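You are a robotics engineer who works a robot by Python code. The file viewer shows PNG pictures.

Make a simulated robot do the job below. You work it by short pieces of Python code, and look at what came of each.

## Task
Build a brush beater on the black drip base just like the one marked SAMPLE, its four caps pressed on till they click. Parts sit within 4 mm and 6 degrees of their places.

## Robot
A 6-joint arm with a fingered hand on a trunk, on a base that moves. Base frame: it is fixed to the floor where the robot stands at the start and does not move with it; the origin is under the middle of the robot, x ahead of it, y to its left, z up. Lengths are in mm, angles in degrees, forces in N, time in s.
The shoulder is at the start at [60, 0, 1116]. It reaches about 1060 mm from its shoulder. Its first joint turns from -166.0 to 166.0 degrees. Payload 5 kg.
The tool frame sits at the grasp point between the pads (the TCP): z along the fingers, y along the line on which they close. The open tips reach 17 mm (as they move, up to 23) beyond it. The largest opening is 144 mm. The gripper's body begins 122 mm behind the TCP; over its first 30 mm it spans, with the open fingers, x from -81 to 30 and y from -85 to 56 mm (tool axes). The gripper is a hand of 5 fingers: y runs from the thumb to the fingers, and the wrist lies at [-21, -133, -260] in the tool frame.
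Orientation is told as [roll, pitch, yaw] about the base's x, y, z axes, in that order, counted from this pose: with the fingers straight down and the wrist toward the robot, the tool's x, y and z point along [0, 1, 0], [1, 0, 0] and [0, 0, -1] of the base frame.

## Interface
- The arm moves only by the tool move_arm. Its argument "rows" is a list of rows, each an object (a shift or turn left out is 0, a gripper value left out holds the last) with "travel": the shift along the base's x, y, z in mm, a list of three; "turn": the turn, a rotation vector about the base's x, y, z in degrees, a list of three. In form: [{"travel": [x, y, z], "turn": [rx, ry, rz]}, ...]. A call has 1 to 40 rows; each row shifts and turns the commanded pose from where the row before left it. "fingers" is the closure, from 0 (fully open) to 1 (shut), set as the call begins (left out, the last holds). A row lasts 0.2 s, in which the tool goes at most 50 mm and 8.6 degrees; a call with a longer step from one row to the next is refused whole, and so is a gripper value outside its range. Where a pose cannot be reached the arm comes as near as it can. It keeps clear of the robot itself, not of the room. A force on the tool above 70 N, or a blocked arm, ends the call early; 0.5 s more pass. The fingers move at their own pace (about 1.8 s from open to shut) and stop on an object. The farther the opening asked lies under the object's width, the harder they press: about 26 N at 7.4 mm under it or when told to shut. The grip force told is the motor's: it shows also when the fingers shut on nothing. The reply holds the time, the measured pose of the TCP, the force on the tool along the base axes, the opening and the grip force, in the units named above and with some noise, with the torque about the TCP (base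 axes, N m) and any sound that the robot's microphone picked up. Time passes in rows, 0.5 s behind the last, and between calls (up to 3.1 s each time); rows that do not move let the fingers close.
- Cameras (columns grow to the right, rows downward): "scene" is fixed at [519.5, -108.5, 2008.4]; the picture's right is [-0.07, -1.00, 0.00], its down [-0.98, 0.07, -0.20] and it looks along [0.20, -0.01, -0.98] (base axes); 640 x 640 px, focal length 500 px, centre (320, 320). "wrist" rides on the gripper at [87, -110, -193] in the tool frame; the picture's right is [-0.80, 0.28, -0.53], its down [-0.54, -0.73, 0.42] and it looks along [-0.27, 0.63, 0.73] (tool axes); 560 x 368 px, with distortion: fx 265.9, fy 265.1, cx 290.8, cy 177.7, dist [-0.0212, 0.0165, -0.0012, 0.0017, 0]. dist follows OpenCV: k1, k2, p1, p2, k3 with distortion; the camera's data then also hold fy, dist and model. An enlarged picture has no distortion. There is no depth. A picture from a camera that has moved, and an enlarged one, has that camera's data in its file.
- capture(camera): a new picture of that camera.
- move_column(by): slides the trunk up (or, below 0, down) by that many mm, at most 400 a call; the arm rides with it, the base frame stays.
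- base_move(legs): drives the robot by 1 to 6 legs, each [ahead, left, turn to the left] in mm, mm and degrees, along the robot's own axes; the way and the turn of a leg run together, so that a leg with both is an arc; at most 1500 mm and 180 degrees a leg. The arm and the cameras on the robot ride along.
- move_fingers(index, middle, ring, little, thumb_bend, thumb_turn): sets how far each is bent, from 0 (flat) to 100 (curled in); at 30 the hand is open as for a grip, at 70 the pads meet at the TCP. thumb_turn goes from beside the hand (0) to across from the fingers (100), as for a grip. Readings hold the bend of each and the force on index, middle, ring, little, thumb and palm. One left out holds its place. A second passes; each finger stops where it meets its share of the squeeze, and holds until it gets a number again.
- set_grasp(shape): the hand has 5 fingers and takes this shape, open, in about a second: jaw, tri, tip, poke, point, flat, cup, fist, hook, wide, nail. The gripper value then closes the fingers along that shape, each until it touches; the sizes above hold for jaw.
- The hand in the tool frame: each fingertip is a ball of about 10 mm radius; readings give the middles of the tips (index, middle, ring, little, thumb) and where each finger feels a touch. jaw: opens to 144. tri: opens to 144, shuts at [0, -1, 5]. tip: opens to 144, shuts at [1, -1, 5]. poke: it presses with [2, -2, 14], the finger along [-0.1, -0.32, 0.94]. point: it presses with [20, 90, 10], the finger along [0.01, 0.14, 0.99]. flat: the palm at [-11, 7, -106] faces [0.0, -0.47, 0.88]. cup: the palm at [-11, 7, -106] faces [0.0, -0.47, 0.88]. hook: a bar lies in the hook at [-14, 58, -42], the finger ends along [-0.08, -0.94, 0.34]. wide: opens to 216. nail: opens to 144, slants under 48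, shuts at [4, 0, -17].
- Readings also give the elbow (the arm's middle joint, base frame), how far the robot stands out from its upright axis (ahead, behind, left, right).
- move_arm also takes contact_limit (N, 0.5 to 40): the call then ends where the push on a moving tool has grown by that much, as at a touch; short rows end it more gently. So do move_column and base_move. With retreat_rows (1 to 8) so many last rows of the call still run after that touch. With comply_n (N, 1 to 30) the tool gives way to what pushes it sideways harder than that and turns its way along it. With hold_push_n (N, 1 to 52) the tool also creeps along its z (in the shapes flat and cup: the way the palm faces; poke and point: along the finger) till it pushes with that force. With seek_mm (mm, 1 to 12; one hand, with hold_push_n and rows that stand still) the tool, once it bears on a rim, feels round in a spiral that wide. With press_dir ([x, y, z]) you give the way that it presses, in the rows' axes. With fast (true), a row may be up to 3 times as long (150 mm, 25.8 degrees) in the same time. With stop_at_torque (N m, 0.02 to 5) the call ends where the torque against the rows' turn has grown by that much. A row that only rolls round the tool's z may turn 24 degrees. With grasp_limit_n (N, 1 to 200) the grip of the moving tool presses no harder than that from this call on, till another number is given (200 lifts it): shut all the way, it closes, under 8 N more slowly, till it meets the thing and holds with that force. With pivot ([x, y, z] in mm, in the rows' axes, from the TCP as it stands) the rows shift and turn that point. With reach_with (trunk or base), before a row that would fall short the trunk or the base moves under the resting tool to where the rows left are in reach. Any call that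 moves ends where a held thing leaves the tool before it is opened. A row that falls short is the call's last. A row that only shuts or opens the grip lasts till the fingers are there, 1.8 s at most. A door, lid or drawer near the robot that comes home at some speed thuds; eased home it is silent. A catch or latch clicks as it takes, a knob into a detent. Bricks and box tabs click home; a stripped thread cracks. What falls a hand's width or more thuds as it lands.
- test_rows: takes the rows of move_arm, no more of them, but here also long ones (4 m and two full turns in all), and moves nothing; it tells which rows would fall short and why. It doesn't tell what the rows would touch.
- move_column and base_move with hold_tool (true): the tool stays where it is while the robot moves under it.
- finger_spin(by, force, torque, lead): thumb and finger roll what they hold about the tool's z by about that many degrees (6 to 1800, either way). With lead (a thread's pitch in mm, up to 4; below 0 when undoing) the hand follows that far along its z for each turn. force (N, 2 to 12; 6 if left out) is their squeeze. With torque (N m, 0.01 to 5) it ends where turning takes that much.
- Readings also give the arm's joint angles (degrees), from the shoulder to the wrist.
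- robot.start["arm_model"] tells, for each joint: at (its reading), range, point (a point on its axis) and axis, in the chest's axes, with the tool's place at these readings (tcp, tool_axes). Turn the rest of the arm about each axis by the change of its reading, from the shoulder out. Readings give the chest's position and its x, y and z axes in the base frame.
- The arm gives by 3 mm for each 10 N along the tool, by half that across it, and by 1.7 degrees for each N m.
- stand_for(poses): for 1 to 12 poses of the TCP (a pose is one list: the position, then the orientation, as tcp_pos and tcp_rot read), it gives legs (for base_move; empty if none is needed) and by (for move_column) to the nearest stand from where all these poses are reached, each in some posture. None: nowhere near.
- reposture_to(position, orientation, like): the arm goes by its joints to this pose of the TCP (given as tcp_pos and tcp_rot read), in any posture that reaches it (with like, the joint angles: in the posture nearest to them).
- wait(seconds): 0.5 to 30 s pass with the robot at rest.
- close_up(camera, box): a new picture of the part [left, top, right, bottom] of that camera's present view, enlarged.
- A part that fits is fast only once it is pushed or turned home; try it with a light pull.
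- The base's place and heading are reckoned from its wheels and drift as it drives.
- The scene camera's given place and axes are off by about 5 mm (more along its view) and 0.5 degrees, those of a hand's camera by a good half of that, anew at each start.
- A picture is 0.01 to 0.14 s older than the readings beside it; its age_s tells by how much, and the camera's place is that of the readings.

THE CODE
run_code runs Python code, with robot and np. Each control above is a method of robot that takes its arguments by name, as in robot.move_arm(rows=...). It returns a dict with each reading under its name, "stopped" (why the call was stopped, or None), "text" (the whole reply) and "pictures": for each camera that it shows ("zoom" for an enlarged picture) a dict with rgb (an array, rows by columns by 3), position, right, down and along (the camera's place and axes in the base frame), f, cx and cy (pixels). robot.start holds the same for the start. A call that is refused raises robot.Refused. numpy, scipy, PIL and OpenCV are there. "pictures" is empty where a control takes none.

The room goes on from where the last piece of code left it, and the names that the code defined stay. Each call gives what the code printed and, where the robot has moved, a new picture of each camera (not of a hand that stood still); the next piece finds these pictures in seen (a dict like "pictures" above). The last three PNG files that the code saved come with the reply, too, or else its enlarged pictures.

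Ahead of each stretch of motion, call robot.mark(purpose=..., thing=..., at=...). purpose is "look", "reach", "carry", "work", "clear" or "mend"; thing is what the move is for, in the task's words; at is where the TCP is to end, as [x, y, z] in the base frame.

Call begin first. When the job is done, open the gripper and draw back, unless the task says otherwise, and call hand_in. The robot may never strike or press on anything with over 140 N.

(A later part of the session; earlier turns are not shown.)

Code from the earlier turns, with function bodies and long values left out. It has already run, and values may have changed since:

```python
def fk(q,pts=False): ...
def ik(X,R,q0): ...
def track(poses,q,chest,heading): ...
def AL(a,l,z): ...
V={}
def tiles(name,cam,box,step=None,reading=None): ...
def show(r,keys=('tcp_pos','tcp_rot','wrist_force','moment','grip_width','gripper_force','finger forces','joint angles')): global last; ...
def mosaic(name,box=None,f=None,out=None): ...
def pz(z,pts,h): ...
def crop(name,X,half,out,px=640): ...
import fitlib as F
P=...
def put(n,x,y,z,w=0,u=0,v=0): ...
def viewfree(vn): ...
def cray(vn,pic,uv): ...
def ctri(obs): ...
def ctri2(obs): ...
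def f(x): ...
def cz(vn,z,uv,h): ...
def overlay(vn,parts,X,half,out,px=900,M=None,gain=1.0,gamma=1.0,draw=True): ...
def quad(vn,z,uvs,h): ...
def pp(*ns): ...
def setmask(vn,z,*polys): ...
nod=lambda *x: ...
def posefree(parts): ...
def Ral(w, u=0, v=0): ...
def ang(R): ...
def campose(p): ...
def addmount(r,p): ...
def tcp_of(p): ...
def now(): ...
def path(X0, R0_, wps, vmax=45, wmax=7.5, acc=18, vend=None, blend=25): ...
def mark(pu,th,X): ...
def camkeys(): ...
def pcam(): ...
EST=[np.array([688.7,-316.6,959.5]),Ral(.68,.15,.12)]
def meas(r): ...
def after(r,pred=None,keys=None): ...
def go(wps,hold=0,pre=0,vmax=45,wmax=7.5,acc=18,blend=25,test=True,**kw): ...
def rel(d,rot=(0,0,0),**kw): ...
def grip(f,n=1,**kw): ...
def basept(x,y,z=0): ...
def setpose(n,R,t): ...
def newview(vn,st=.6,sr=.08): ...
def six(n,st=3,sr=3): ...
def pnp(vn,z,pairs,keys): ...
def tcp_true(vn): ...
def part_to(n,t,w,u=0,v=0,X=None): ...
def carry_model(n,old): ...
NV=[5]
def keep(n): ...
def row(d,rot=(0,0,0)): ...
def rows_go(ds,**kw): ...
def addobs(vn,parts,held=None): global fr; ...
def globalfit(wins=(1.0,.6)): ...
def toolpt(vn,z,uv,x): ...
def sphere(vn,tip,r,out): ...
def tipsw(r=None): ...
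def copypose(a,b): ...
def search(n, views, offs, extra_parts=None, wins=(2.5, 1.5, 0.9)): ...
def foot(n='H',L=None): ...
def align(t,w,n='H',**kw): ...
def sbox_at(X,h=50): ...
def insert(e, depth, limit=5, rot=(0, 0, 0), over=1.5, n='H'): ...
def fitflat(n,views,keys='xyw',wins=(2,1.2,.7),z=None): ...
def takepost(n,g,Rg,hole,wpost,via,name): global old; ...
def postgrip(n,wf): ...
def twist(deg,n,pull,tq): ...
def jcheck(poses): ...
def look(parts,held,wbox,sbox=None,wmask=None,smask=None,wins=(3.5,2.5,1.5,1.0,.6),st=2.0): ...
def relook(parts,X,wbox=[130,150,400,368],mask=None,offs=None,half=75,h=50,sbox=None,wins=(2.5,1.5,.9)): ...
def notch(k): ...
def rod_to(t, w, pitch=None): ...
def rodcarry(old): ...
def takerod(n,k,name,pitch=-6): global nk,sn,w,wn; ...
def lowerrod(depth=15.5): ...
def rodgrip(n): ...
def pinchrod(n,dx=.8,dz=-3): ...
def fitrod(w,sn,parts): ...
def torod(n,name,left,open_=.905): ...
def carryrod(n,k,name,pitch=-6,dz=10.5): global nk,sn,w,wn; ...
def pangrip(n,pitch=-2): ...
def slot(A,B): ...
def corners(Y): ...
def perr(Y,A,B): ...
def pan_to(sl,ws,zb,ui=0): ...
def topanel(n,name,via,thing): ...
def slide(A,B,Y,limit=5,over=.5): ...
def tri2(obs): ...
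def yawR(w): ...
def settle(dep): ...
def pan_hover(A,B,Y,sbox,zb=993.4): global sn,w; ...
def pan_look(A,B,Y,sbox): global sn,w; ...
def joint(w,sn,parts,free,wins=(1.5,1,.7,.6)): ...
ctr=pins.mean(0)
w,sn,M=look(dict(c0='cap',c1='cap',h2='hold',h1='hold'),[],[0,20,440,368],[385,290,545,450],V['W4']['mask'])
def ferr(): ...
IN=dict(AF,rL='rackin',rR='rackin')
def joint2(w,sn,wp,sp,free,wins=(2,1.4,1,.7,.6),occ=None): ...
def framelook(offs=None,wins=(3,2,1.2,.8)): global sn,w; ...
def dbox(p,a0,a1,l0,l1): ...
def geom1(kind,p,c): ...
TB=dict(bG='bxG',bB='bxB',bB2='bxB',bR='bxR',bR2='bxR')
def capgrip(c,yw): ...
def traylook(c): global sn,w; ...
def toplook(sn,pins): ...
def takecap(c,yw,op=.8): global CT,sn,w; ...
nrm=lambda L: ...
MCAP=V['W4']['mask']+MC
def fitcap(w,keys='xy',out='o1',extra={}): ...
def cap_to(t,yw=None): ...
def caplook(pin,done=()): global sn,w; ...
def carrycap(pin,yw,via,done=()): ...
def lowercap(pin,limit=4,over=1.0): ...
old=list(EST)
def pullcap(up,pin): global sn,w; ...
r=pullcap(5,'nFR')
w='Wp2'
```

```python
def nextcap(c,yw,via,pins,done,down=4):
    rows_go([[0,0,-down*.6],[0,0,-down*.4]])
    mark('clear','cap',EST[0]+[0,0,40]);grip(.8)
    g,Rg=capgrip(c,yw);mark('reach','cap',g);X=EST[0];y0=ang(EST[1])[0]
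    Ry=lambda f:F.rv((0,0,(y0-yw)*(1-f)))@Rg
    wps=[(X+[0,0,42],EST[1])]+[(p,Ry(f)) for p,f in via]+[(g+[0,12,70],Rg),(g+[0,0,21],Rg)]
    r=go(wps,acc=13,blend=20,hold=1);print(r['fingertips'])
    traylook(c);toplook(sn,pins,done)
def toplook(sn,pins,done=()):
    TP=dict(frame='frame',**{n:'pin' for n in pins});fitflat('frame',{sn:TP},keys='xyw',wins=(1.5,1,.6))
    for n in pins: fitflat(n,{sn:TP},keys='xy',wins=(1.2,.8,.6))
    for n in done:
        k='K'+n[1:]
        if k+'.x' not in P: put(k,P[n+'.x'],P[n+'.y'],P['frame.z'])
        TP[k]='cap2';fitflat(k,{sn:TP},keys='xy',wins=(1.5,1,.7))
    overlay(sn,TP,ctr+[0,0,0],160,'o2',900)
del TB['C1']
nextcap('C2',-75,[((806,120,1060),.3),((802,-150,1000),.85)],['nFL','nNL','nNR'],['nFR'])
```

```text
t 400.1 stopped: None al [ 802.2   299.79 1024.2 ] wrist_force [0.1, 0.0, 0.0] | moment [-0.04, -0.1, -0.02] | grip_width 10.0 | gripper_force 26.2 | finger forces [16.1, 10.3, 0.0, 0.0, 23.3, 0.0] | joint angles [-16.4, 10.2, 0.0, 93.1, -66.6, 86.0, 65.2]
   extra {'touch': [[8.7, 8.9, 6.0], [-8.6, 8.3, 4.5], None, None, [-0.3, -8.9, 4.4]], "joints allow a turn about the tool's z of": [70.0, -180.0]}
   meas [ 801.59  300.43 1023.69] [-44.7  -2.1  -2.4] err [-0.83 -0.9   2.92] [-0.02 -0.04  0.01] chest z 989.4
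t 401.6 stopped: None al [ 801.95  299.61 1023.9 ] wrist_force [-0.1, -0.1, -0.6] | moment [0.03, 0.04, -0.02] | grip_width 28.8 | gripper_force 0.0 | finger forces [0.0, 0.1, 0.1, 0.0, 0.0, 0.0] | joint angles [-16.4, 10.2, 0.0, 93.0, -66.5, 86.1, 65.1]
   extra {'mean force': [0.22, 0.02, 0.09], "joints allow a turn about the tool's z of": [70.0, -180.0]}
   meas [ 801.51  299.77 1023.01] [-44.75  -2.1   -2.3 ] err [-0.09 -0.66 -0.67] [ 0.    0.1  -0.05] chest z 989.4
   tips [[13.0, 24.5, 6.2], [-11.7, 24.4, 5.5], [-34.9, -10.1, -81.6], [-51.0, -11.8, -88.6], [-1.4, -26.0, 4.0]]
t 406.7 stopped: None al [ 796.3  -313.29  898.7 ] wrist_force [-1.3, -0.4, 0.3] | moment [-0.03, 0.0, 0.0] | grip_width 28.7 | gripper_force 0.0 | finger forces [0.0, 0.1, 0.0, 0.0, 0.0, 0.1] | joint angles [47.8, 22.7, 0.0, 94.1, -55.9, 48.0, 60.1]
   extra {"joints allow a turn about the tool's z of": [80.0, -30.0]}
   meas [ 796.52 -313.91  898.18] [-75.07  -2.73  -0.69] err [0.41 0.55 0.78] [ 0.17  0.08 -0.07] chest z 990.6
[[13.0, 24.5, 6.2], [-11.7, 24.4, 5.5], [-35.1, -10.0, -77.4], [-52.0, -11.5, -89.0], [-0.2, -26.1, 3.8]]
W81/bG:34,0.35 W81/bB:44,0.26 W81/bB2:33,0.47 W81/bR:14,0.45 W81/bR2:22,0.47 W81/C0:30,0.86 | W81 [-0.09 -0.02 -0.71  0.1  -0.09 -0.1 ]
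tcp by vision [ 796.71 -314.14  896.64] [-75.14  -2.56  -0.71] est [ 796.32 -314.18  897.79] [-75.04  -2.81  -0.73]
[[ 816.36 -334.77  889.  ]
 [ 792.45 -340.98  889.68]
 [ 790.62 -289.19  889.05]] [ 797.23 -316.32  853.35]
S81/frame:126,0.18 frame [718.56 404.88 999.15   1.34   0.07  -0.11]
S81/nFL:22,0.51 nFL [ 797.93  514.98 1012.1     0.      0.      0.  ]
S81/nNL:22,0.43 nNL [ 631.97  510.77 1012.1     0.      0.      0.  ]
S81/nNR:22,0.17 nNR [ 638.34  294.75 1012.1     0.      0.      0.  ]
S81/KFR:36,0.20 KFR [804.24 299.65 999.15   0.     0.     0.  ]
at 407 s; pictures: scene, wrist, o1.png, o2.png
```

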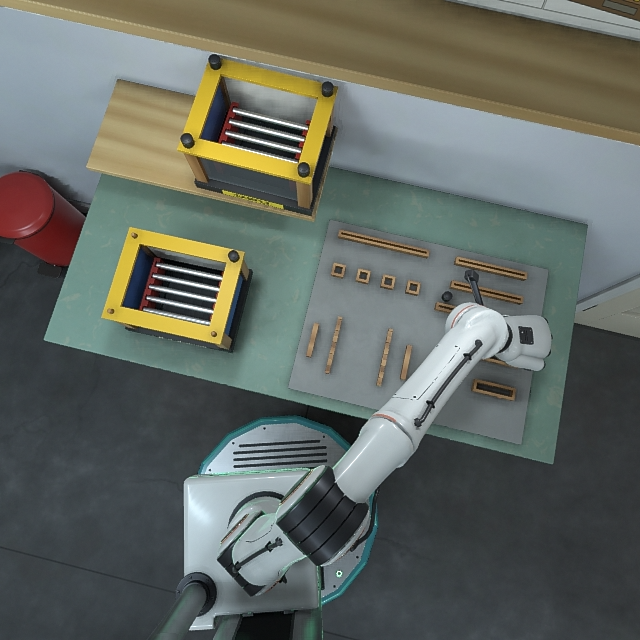

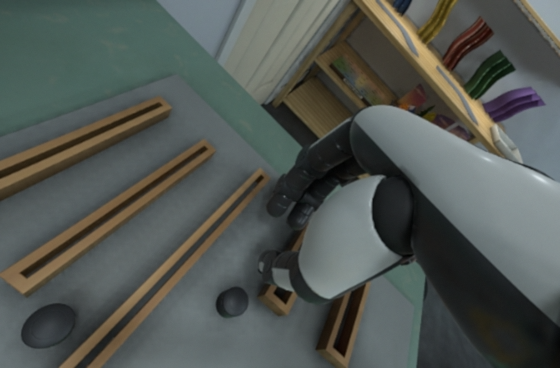

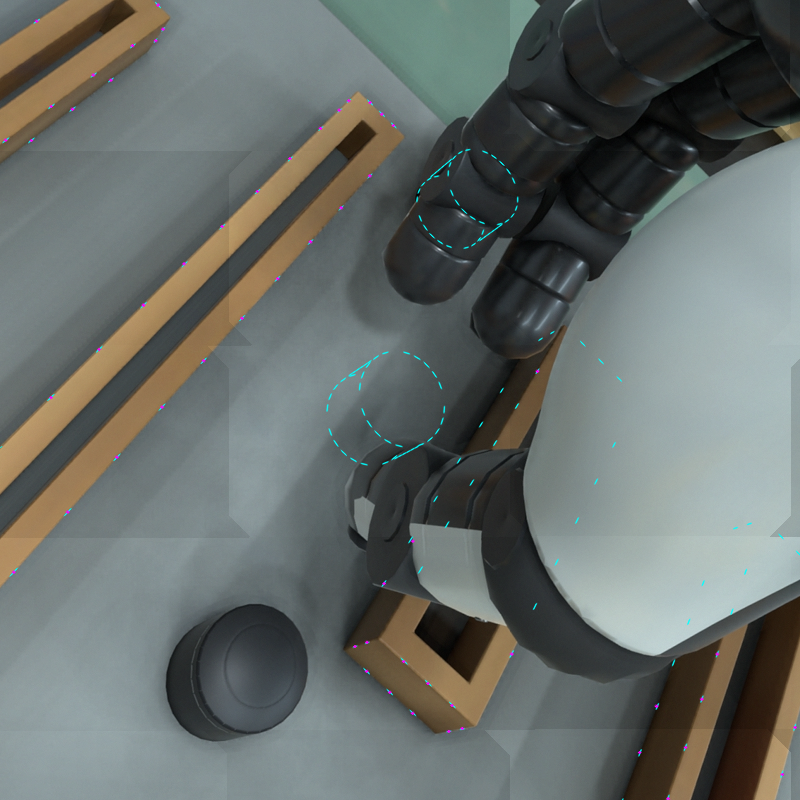

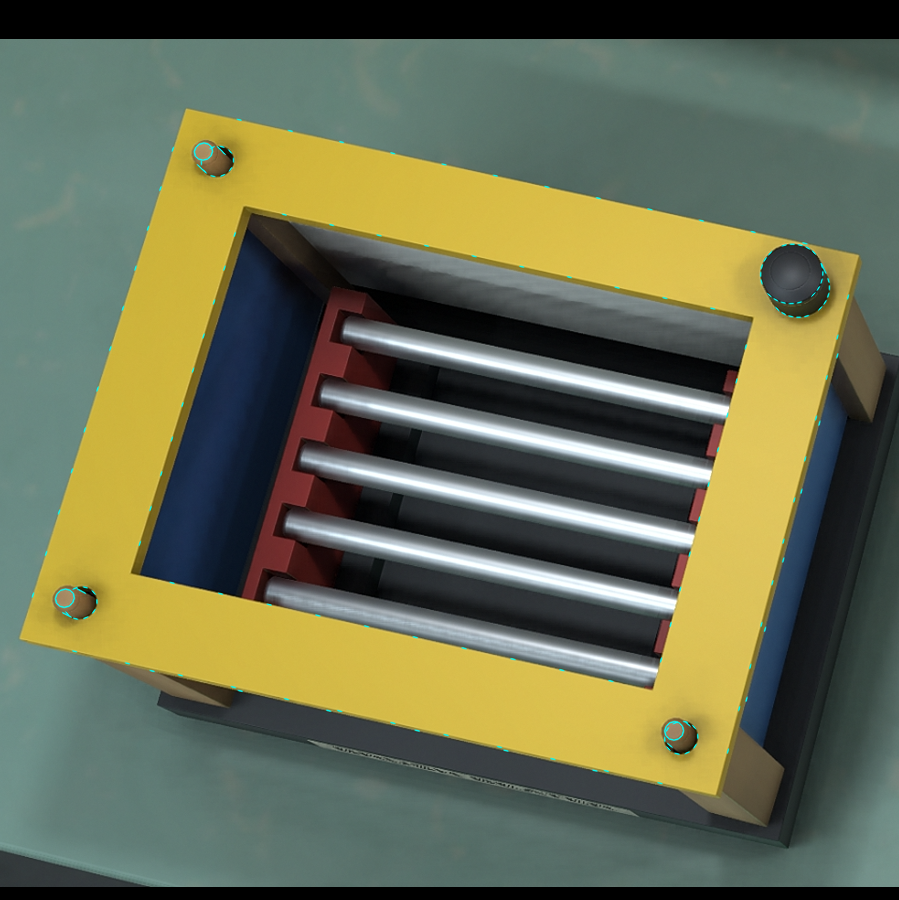

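```python
print(last['text'])
print('cap seen at',cz(w,'o1',(252,660),869.6))
tiles(w,'wrist',[230,130,420,260])
overlay(w,{'C3':'cap2'},F.pose(P,'C3')[1]+[0,0,10],60,'o2',900,None,1.9,.8)
tiles('Sx','scene',[430,270,590,420]);overlay('Sx',TB,[800,-300,865],170,'o3',1000,None,1.3)
```

```text
time_s: 406.7
tcp_pos: [664.3, -539.4, 898.7]
tcp_rot: [0.0, -2.9, -92.7]
wrist_force: [-1.3, -0.4, 0.3]
moment: [-0.03, 0.0, 0.0]
grip_width: 28.7
gripper_force: 0.0
shape: tri
bend: [62.0, 62.0, 95.0, 96.0, 62.0, 100.0]
finger forces: [0.0, 0.1, 0.0, 0.0, 0.0, 0.1]
fingertips: [[13.0, 24.5, 6.2], [-11.7, 24.4, 5.5], [-35.1, -10.0, -77.4], [-52.0, -11.5, -89.0], [-0.2, -26.1, 3.8]]
joint angles: [47.8, 22.7, 0.0, 94.1, -55.9, 48.0, 60.1]
elbow: [392.8, -106.7, 1301.8]
joints allow a turn about the tool's z of: [80.0, -30.0]
trunk travel left (down, up): [-400.0, 190.0]
robot x, y, heading: [219.3, 18.7, 0.3]
stands out: [561.0, 319.0, 319.0, 637.0]
chest position: [217.8, 20.6, 990.6]
chest axes: [[1.0, -0.0026, -0.0007], [0.0026, 1.0, 0.001], [0.0007, -0.001, 1.0]]
cap seen at [ 791.8  -253.14  869.6 ]
at 407 s; pictures: o2.png, o3.png
```

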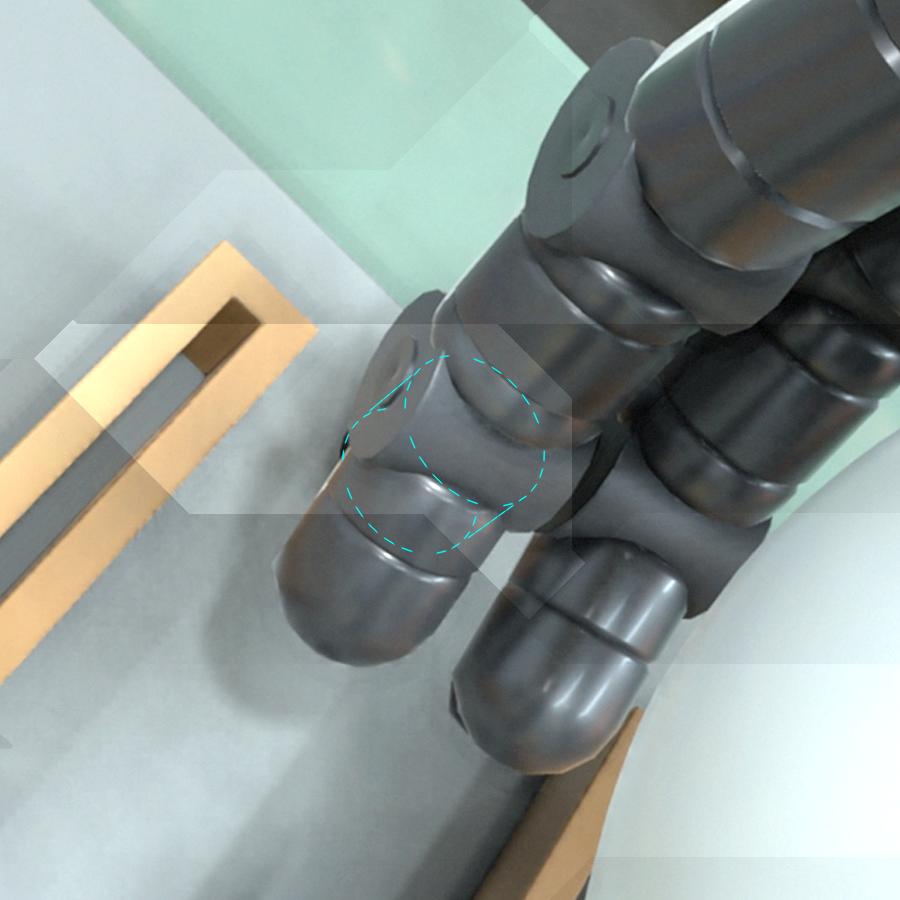

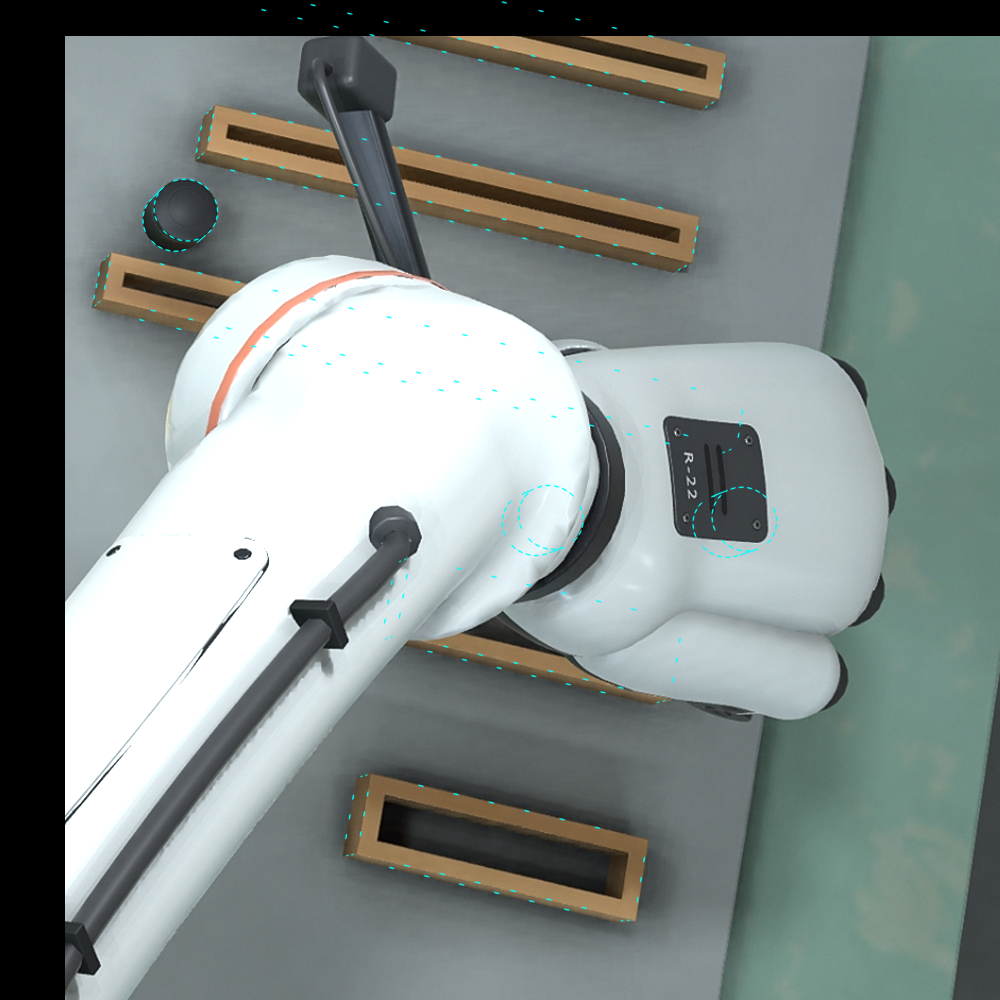

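```python
put('C2',791.8,-253.1,853.35);V[w]['mask']=V['W4']['mask'];fitflat('C2',{w:TB},keys='xy',wins=(2,1.2,.7))
overlay(w,{'C2':'cap2'},F.pose(P,'C2')[1]+[0,0,10],25,'o3',500,None,2.2,.8)
g,Rg=capgrip('C2',-62);mark('mend','cap',g);X=EST[0]
r=go([(X+[0,12,12],EST[1]),(g+[0,-10,34],Rg),(g+[0,0,25],Rg)],acc=7,blend=8,hold=1)
traylook('C2')
```

```text
W81/C2:36,0.59 C2 [ 790.76 -252.38  853.35    0.      0.      0.  ]
t 408.8 stopped: None al [ 788.32 -249.41  900.3 ] wrist_force [-0.5, 0.3, 0.2] | moment [-0.02, 0.01, -0.01] | grip_width 28.7 | gripper_force 0.0 | finger forces [0.0, 0.1, 0.0, 0.0, 0.0, 0.0] | joint angles [45.0, 14.1, 0.0, 105.8, -53.0, 37.6, 56.3]
   extra {"joints allow a turn about the tool's z of": [120.0, -10.0]}
   meas [ 789.08 -249.13  900.22] [-62.04  -3.15  -1.69] err [-0.17  1.68 -1.18] [-0.5  -0.28 -0.03] chest z 990.6
W82/bG:48,0.25 W82/bB:51,0.21 W82/bB2:50,0.39 W82/bR:3,0.76 W82/bR2:16,0.30 W82/C0:40,0.53 W82/C2:28,0.85 | W82 [-0.67 -1.81  0.08  0.09  0.04 -0.01]
tcp by vision [ 789.01 -250.37  900.01] [-61.98  -2.95  -1.6 ] est [ 789.08 -249.13  900.22] [-62.04  -3.15  -1.69]
[[ 812.89 -266.06  892.67]
 [ 791.01 -277.54  893.35]
 [ 777.44 -227.55  892.1 ]] [ 790.76 -252.38  853.35]
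at 409 s; pictures: scene, wrist, o3.png, o1.png
```

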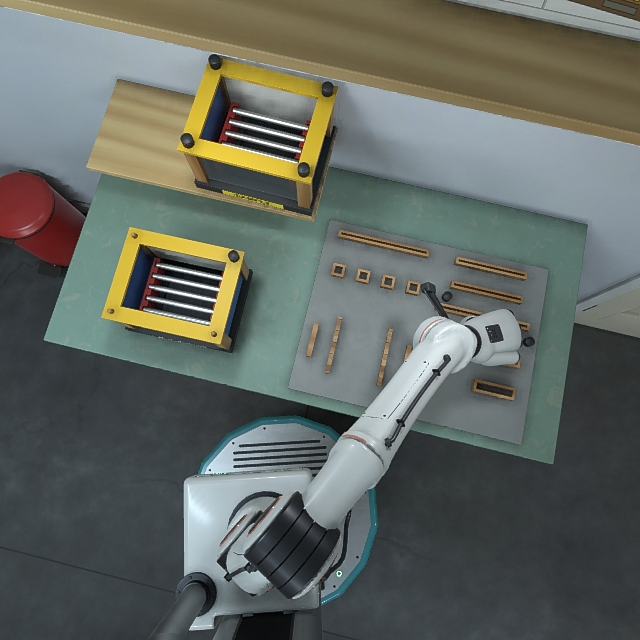

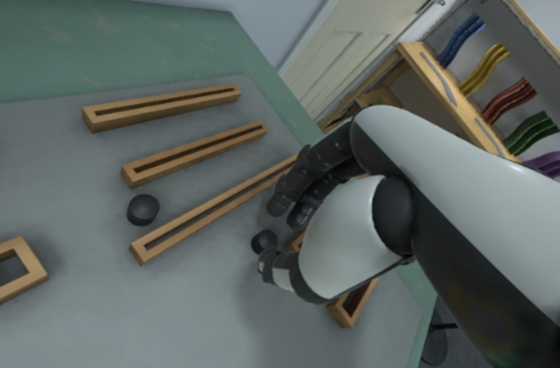

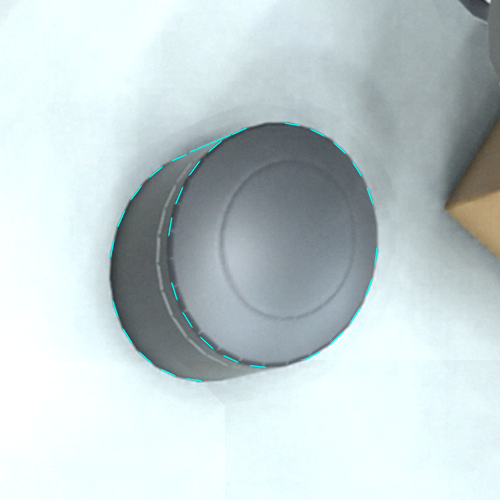

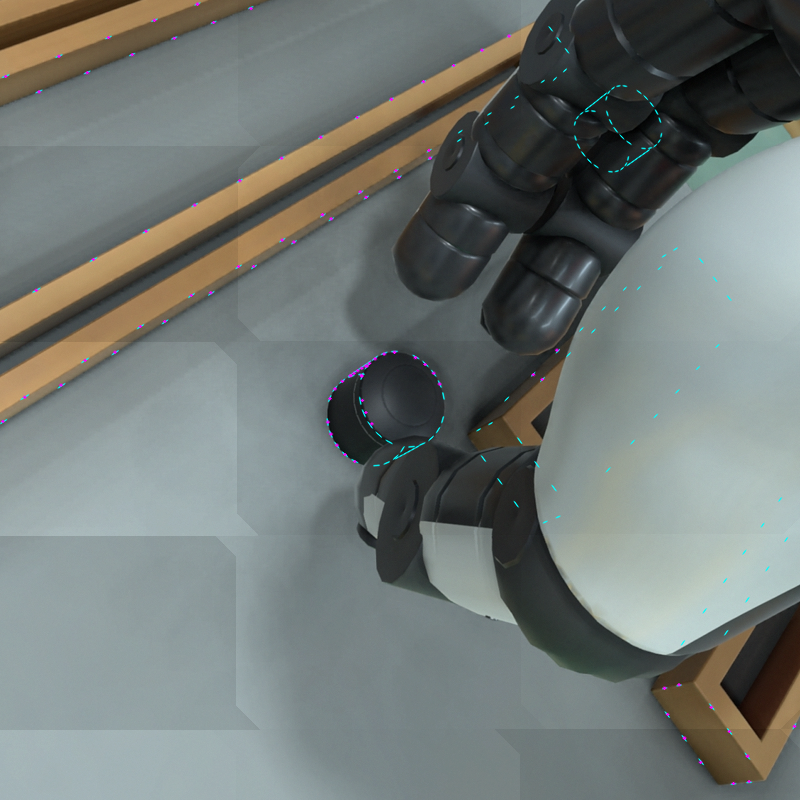

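```python
def takecap(c,yw,op=.8):
    global w,sn,CT
    g,Rg=capgrip(c,yw);mark('reach','cap',g)
    r=go([(g+[0,0,13],Rg),(g,Rg)],acc=4,blend=3,contact_limit=4,fingers=op);print(r['fingertips'],r.get('touch'))
    if r['stopped']: return False
    r=grip(1.0,n=2);tc=r.get('touch');print(tc)
    TB2={k:v for k,v in TB.items() if k!=c}
    w,sn,M=look(TB2,[],[60,60,440,368],None,V['W4']['mask'])
    t=EST[0]+EST[1]@[0,1.3,23];put('H',t[0],t[1],853.35);fitcap(w,out='o0')
    return bool(tc and tc[0] and tc[1] and tc[4])
ok=takecap('C2',-62);print(ok)
if ok:
    del TB['C2'];carrycap('nNR',-45,[((790,-60,1005),.4),((745,170,1066),.85)],done=['nFR'])
```

```text
t 410.3 stopped: None al [ 790.57 -248.59  877.5 ] wrist_force [0.2, 0.6, -0.3] | moment [0.01, 0.03, -0.02] | grip_width 28.8 | gripper_force 0.1 | finger forces [0.0, 0.0, 0.0, 0.0, 0.1, 0.1] | joint angles [45.1, 16.0, 0.0, 106.7, -54.5, 35.4, 59.6]
   extra {"joints allow a turn about the tool's z of": [120.0, -10.0]}
   meas [ 789.4  -248.64  876.89] [-62.03  -2.56  -1.35] err [0.15 2.17 0.49] [ 0.09  0.06 -0.03] chest z 990.6
[[13.0, 24.5, 6.2], [-11.7, 24.4, 5.5], [-35.1, -10.0, -77.4], [-52.0, -11.5, -89.0], [-1.1, -26.0, 3.8]] None
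t 412.0 stopped: None al [ 788.95 -249.11  876.6 ] wrist_force [0.4, -0.2, -0.9] | moment [0.0, -0.02, -0.01] | grip_width 13.0 | gripper_force 25.3 | finger forces [10.3, 12.8, 0.1, 0.0, 22.2, 0.0] | joint angles [45.2, 16.0, 0.0, 106.7, -54.5, 35.4, 59.6]
   extra {'mean force': [0.04, 0.13, 0.33], 'touch': [[5.4, 10.8, 5.3], [-9.0, 10.3, 4.3], None, None, [-1.2, -7.7, 3.6]], "joints allow a turn about the tool's z of": [120.0, -10.0]}
   meas [ 788.44 -249.27  876.48] [-62.03  -2.57  -1.35] err [-0.95 -0.62 -0.41] [-0.02 -0.01  0.  ] chest z 990.6
   tips [[11.7, 14.8, 4.6], [-13.4, 17.4, 4.5], [-35.1, -9.2, -87.8], [-51.1, -9.3, -97.2], [0.5, -16.5, 3.3]]
[[5.4, 10.8, 5.3], [-9.0, 10.3, 4.3], None, None, [-1.2, -7.7, 3.6]]
W83/bG:49,0.31 W83/bB:51,0.32 W83/bB2:49,0.31 W83/bR2:20,0.50 W83/C0:40,0.62 | W83 [ 1.16 -1.32  0.59  0.1  -0.12 -0.01]
tcp by vision [ 789.47 -250.41  876.65] [-61.98  -2.39  -1.43] est [ 788.92 -248.95  876.69] [-62.03  -2.56  -1.35]
[(5.9, [790.0, -253.6]), (5.7, [789.9, -253.7]), (5.2, [789.9, -253.6]), (5.1, [789.9, -253.9]), (5.0, [790.1, -251.8])]
W83/H:11,0.94
H [ 789.97 -253.59  853.35    0.      0.      0.  ]
cap bottom in tool [-1.11  1.91 23.41]
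True
t 417.1 stopped: None al [ 638.46  297.06 1040.7 ] wrist_force [0.4, 0.8, 0.4] | moment [-0.01, -0.03, -0.01] | grip_width 12.6 | gripper_force 25.4 | finger forces [12.3, 17.1, 0.1, 0.1, 23.9, 0.0] | joint angles [-29.8, -10.4, 0.0, 113.2, -70.5, 98.1, 70.1]
   extra {'mean force': [0.04, -0.15, -0.2], 'touch': [[6.3, 9.7, 4.8], [-7.7, 11.0, 5.3], None, None, [-1.5, -8.2, 4.2]], "joints allow a turn about the tool's z of": [100.0, -180.0]}
   meas [ 637.41  296.81 1040.22] [-45.13  -2.04  -2.25] err [ 0.48 -0.84  0.83] [-0.17 -0.19 -0.13] chest z 990.2
[[11.5, 14.5, 5.1], [-12.4, 16.7, 5.1], [-35.1, -6.6, -92.8], [-51.9, -8.2, -100.0], [0.5, -16.5, 3.3]] [[6.3, 9.7, 4.8], [-7.7, 11.0, 5.3], None, None, [-1.5, -8.2, 4.2]]
W84/frame:61,0.57 W84/rL:2,0.85 W84/rR:69,0.23 W84/k0:12,0.07 W84/k1:22,0.54 W84/k2:22,0.72 W84/k3:22,0.30 W84/k4:22,0.38 | W84 [ 0.84  0.95 -0.3  -0.09  0.07  0.04]
tcp by vision [ 637.08  297.24 1039.64] [-45.12  -2.05  -2.17] est [ 637.17  297.23 1039.81] [-45.07  -1.96  -2.16]
[(8.8, [638.6, 294.1]), (8.7, [638.6, 294.1]), (8.3, [638.7, 294.0]), (7.9, [638.7, 294.0]), (7.9, [638.3, 295.3])]
W84/H:11,0.39
H [ 638.63  294.07 1016.35   16.86   -0.17   -0.11]
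cap bottom in tool [-1.18  2.13 23.43]
fit - carried [ 0.1 -0.2  0. ]
cap - pin top [ 0.29 -0.68  4.25]
at 417 s; pictures: scene, wrist, o2.png, o1.png, o3.png
```

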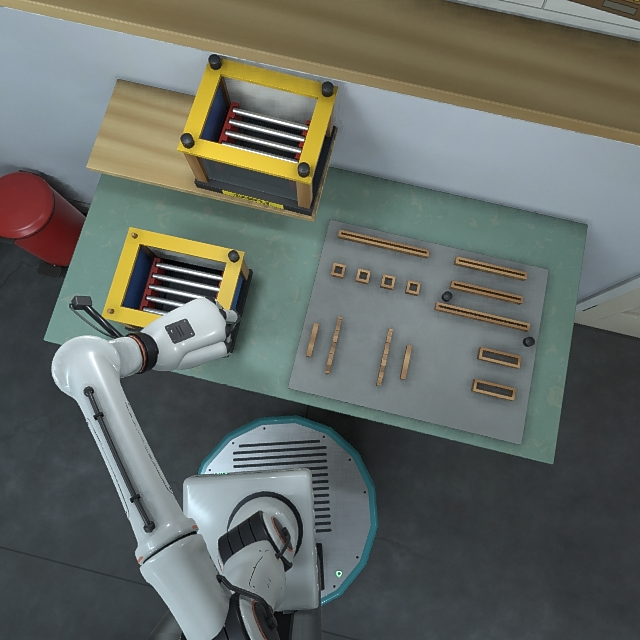

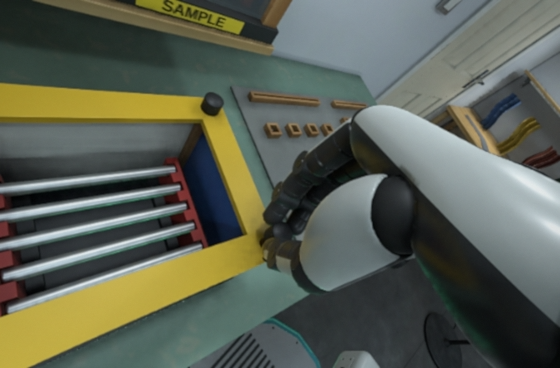

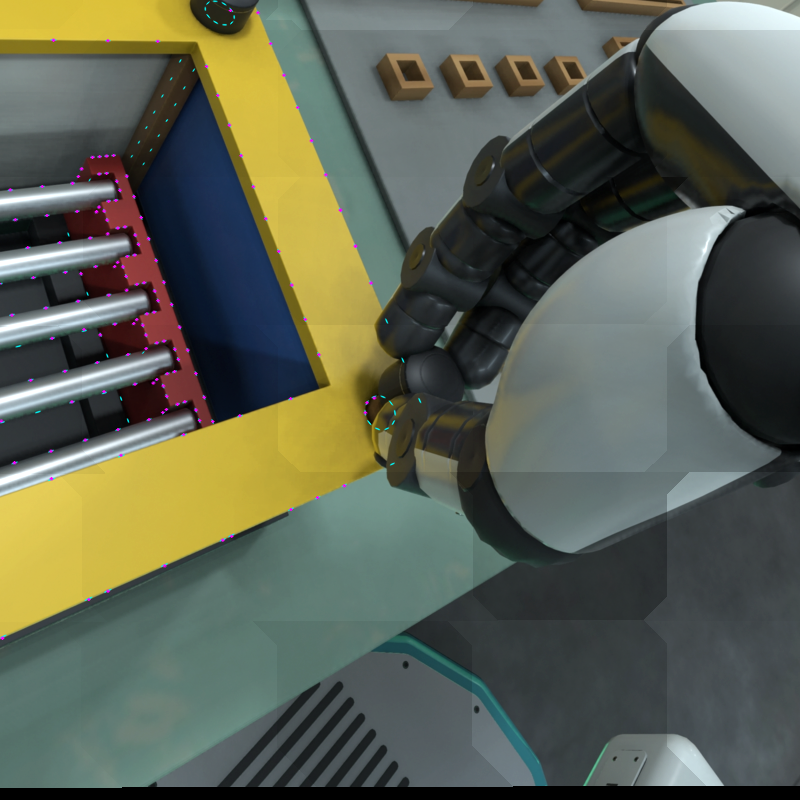

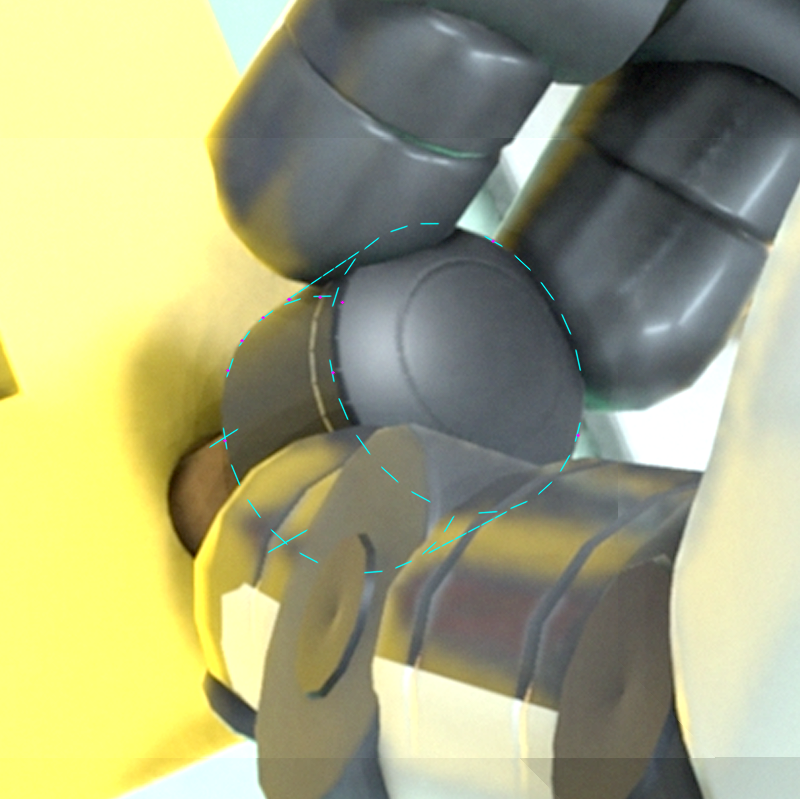

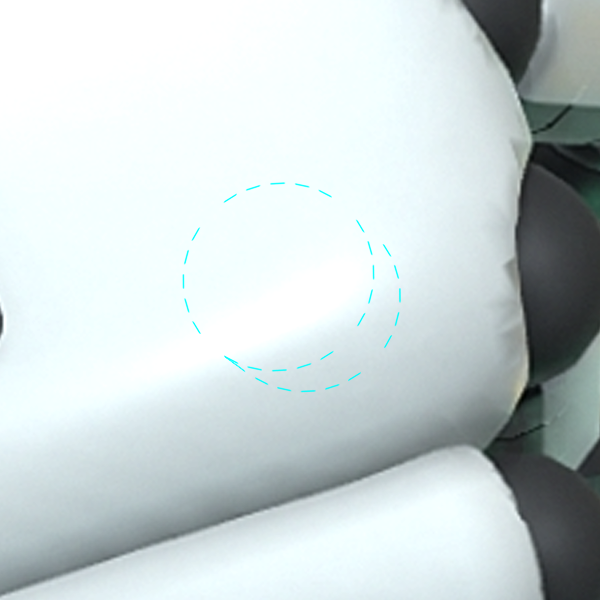

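```python
def presscap(pin):
    r=lowercap(pin);heard=r.get('heard')
    if P['H.z']-P['frame.z']>3.5: print('stuck high');return False
    mark('work','cap',EST[0]-[0,0,2]);old=list(EST)
    r=rows_go([[0,0,-1.4]]*6,contact_limit=22);carry_model('H',old);heard=heard or r.get('heard');print('heard',heard,'force',r['wrist_force'])
    if not heard: return False
    f=r['wrist_force'][2];r=pullcap(.66*f+3.8,pin);return r.get('mean force')
res=presscap('nNR');print(res)
w='Wp3';tiles(w,'wrist',[200,180,360,368]);viewfree(w);overlay(w,{},F.pose(P,'nNR')[1]+[0,0,-5],40,'o1',800,None,1.5,.9)
```

```text
t 419.8 stopped: None al [ 635.66  297.64 1022.2 ] wrist_force [-0.6, 0.4, 2.5] | moment [-0.04, 0.0, 0.02] | grip_width 12.6 | gripper_force 26.0 | finger forces [10.0, 14.0, 0.1, 0.0, 22.9, 0.0] | joint angles [-29.9, -10.0, 0.0, 115.2, -69.8, 95.7, 72.9]
   extra {'touch': [[5.6, 10.1, 4.4], [-8.5, 10.4, 3.9], None, None, [-0.8, -7.7, 3.6]], "joints allow a turn about the tool's z of": [150.0, -190.0], 'heard': 'snap'}
   meas [ 636.28  297.83 1022.27] [-45.04  -2.03  -2.19] err [-0.51 -0.09  0.83] [ 0.02 -0.01  0.08] chest z 990.3
cap bottom over frame -0.6 [[11.5, 14.5, 5.1], [-13.6, 17.9, 4.5], [-35.1, -6.6, -92.8], [-51.9, -8.2, -100.0], [0.5, -16.5, 3.3]] [[5.6, 10.1, 4.4], [-8.5, 10.4, 3.9], None, None, [-0.8, -7.7, 3.6]]
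 about the tool's z of: [150.0, -190.0]
trunk travel left (down, up): [-400.0, 190.0]
robot x, y, heading: [219.3, 18.7, 0.3]
stands out: [531.0, 319.0, 319.0, 319.0]
chest position: [218.0, 21.8, 990.3]
chest axes: [[1.0, -0.0026, -0.0003], [0.0026, 1.0, -0.0007], [0.0003, 0.0007, 1.0]]
heard: snap
t 421.2 stopped: None al [ 639.06  298.82 1021.5 ] wrist_force [-1.2, -0.5, 17.3] | moment [0.08, 0.04, 0.0] | grip_width 13.7 | gripper_force 25.7 | finger forces [11.3, 18.1, 0.0, 0.1, 31.2, 0.0] | joint angles [-30.0, -9.9, 0.0, 115.4, -69.8, 95.2, 73.6]
   extra {'touch': [[5.9, 10.9, 4.6], [-9.7, 11.1, 4.3], None, None, [-0.6, -10.5, 6.3]], "joints allow a turn about the tool's z of": [150.0, -190.0]}
   meas [ 638.12  299.29 1021.65] [-45.1   -1.93  -2.6 ] err [1.59 1.41 8.2 ] [ 0.1  -0.42 -0.01] chest z 990.7
heard snap force [-1.2, -0.5, 17.3]
t 422.7 stopped: None al [ 636.33  298.48 1028.4 ] wrist_force [-0.7, -0.7, -0.4] | moment [0.03, -0.03, 0.02] | grip_width 11.4 | gripper_force 25.8 | finger forces [13.9, 17.0, 0.1, 0.0, 20.4, 0.0] | joint angles [-29.9, -10.1, 0.0, 114.5, -70.0, 96.6, 72.0]
   extra {'mean force': [0.04, -0.31, 0.08], 'touch': [[8.1, 9.6, 3.6], [-9.2, 12.8, 6.4], None, None, [-0.8, -5.8, 2.9]], "joints allow a turn about the tool's z of": [150.0, -190.0], 'heard': 'pop'}
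   meas [ 636.54  298.58 1028.1 ] [-45.11  -2.13  -2.19] err [-1.59 -0.71 -8.77] [-0.2   0.41 -0.03] chest z 990.6
rose 6.443496557430194 [0.04, -0.31, 0.08] pop [[8.1, 9.6, 3.6], [-9.2, 12.8, 6.4], None, None, [-0.8, -5.8, 2.9]]
scores [80]
S85/ft:91,0.10
ft [718.32 405.01 999.38   1.31  -0.08   0.01]
  sd [0.18 0.22 0.71 0.06 0.15 0.17]
[0.04, -0.31, 0.08]
at 423 s; pictures: scene, wrist, o1.png
```

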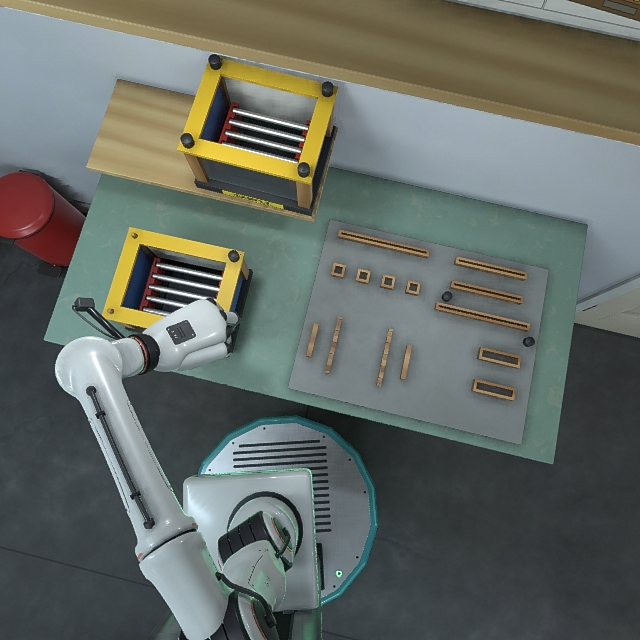

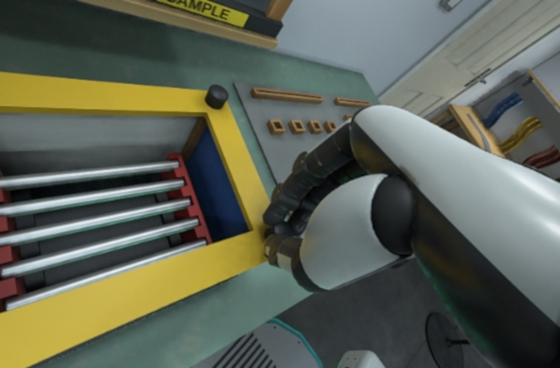

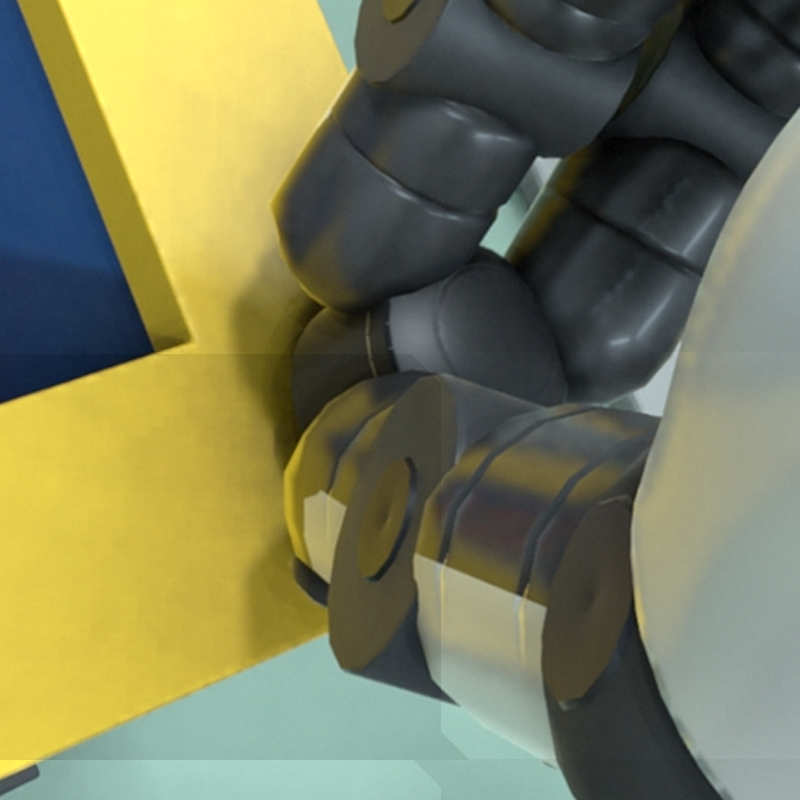

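```python
print(last['text'])
old=list(EST);LP=dict(frame='frame');LP.update({k:v for k,v in IN.items() if k in('rL','rR','k0','k1','k2','k3','k4','white','blL','blR')})
w,sn,M=look(LP,[],[20,60,440,368],sbox_at(F.pose(P,'nNR')[1]),MCAP);carry_model('H',old);pp('H','nNR')
overlay(w,dict(H='cap2',nNR='pin'),F.pose(P,'H')[1]+[0,0,8],22,'o1',900,None,2.0,.8)
overlay('W84',{},F.pose(P,'nNR')[1]+[0,0,12],22,'o2',900,None,2.0,.8)
overlay(sn,dict(H='cap2',nNR='pin',frame='frame'),F.pose(P,'nNR')[1],70,'o3',800,None,1.1)
```

```text
time_s: 422.7
tcp_pos: [696.8, 92.1, 1028.4]
tcp_rot: [0.0, -3.1, -62.7]
wrist_force: [-0.7, -0.7, -0.4]
mean force: [0.04, -0.31, 0.08]
moment: [0.03, -0.03, 0.02]
grip_width: 11.4
gripper_force: 25.8
shape: tri
bend: [70.0, 67.0, 100.0, 100.0, 67.0, 100.0]
finger forces: [13.9, 17.0, 0.1, 0.0, 20.4, 0.0]
fingertips: [[11.6, 11.9, 4.7], [-13.0, 16.2, 5.0], [-35.1, -6.6, -92.8], [-51.9, -8.2, -100.0], [-0.8, -12.0, 2.2]]
touch: [[8.1, 9.6, 3.6], [-9.2, 12.8, 6.4], -, -, [-0.8, -5.8, 2.9]]
joint angles: [-29.9, -10.1, 0.0, 114.5, -70.0, 96.6, 72.0]
elbow: [258.9, 9.5, 1345.7]
joints allow a turn about the tool's z of: [150.0, -190.0]
trunk travel left (down, up): [-400.0, 190.0]
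robot x, y, heading: [219.3, 18.7, 0.3]
stands out: [531.0, 319.0, 319.0, 319.0]
chest position: [219.0, 22.5, 990.6]
chest axes: [[1.0, -0.0026, -0.0004], [0.0026, 1.0, -0.0007], [0.0004, 0.0007, 1.0]]
heard: pop
W86/frame:59,0.45 W86/rL:2,2.40 W86/rR:69,0.20 W86/k0:12,0.12 W86/k1:19,0.24 W86/k2:21,0.28 W86/k3:21,0.42 W86/k4:22,0.37 | W86 [ 0.6  -0.16  0.53 -0.01  0.12  0.  ]
tcp by vision [ 636.93  298.5  1028.29] [-45.13  -2.07  -2.06] est [ 636.54  298.58 1028.1 ] [-45.11  -2.13  -2.19]
H [ 638.44  295.32 1005.     16.85   -0.2    -0.  ]
nNR [ 638.34  294.75 1012.1     0.      0.      0.  ]
at 423 s; pictures: o1.png, o2.png, o3.png
```

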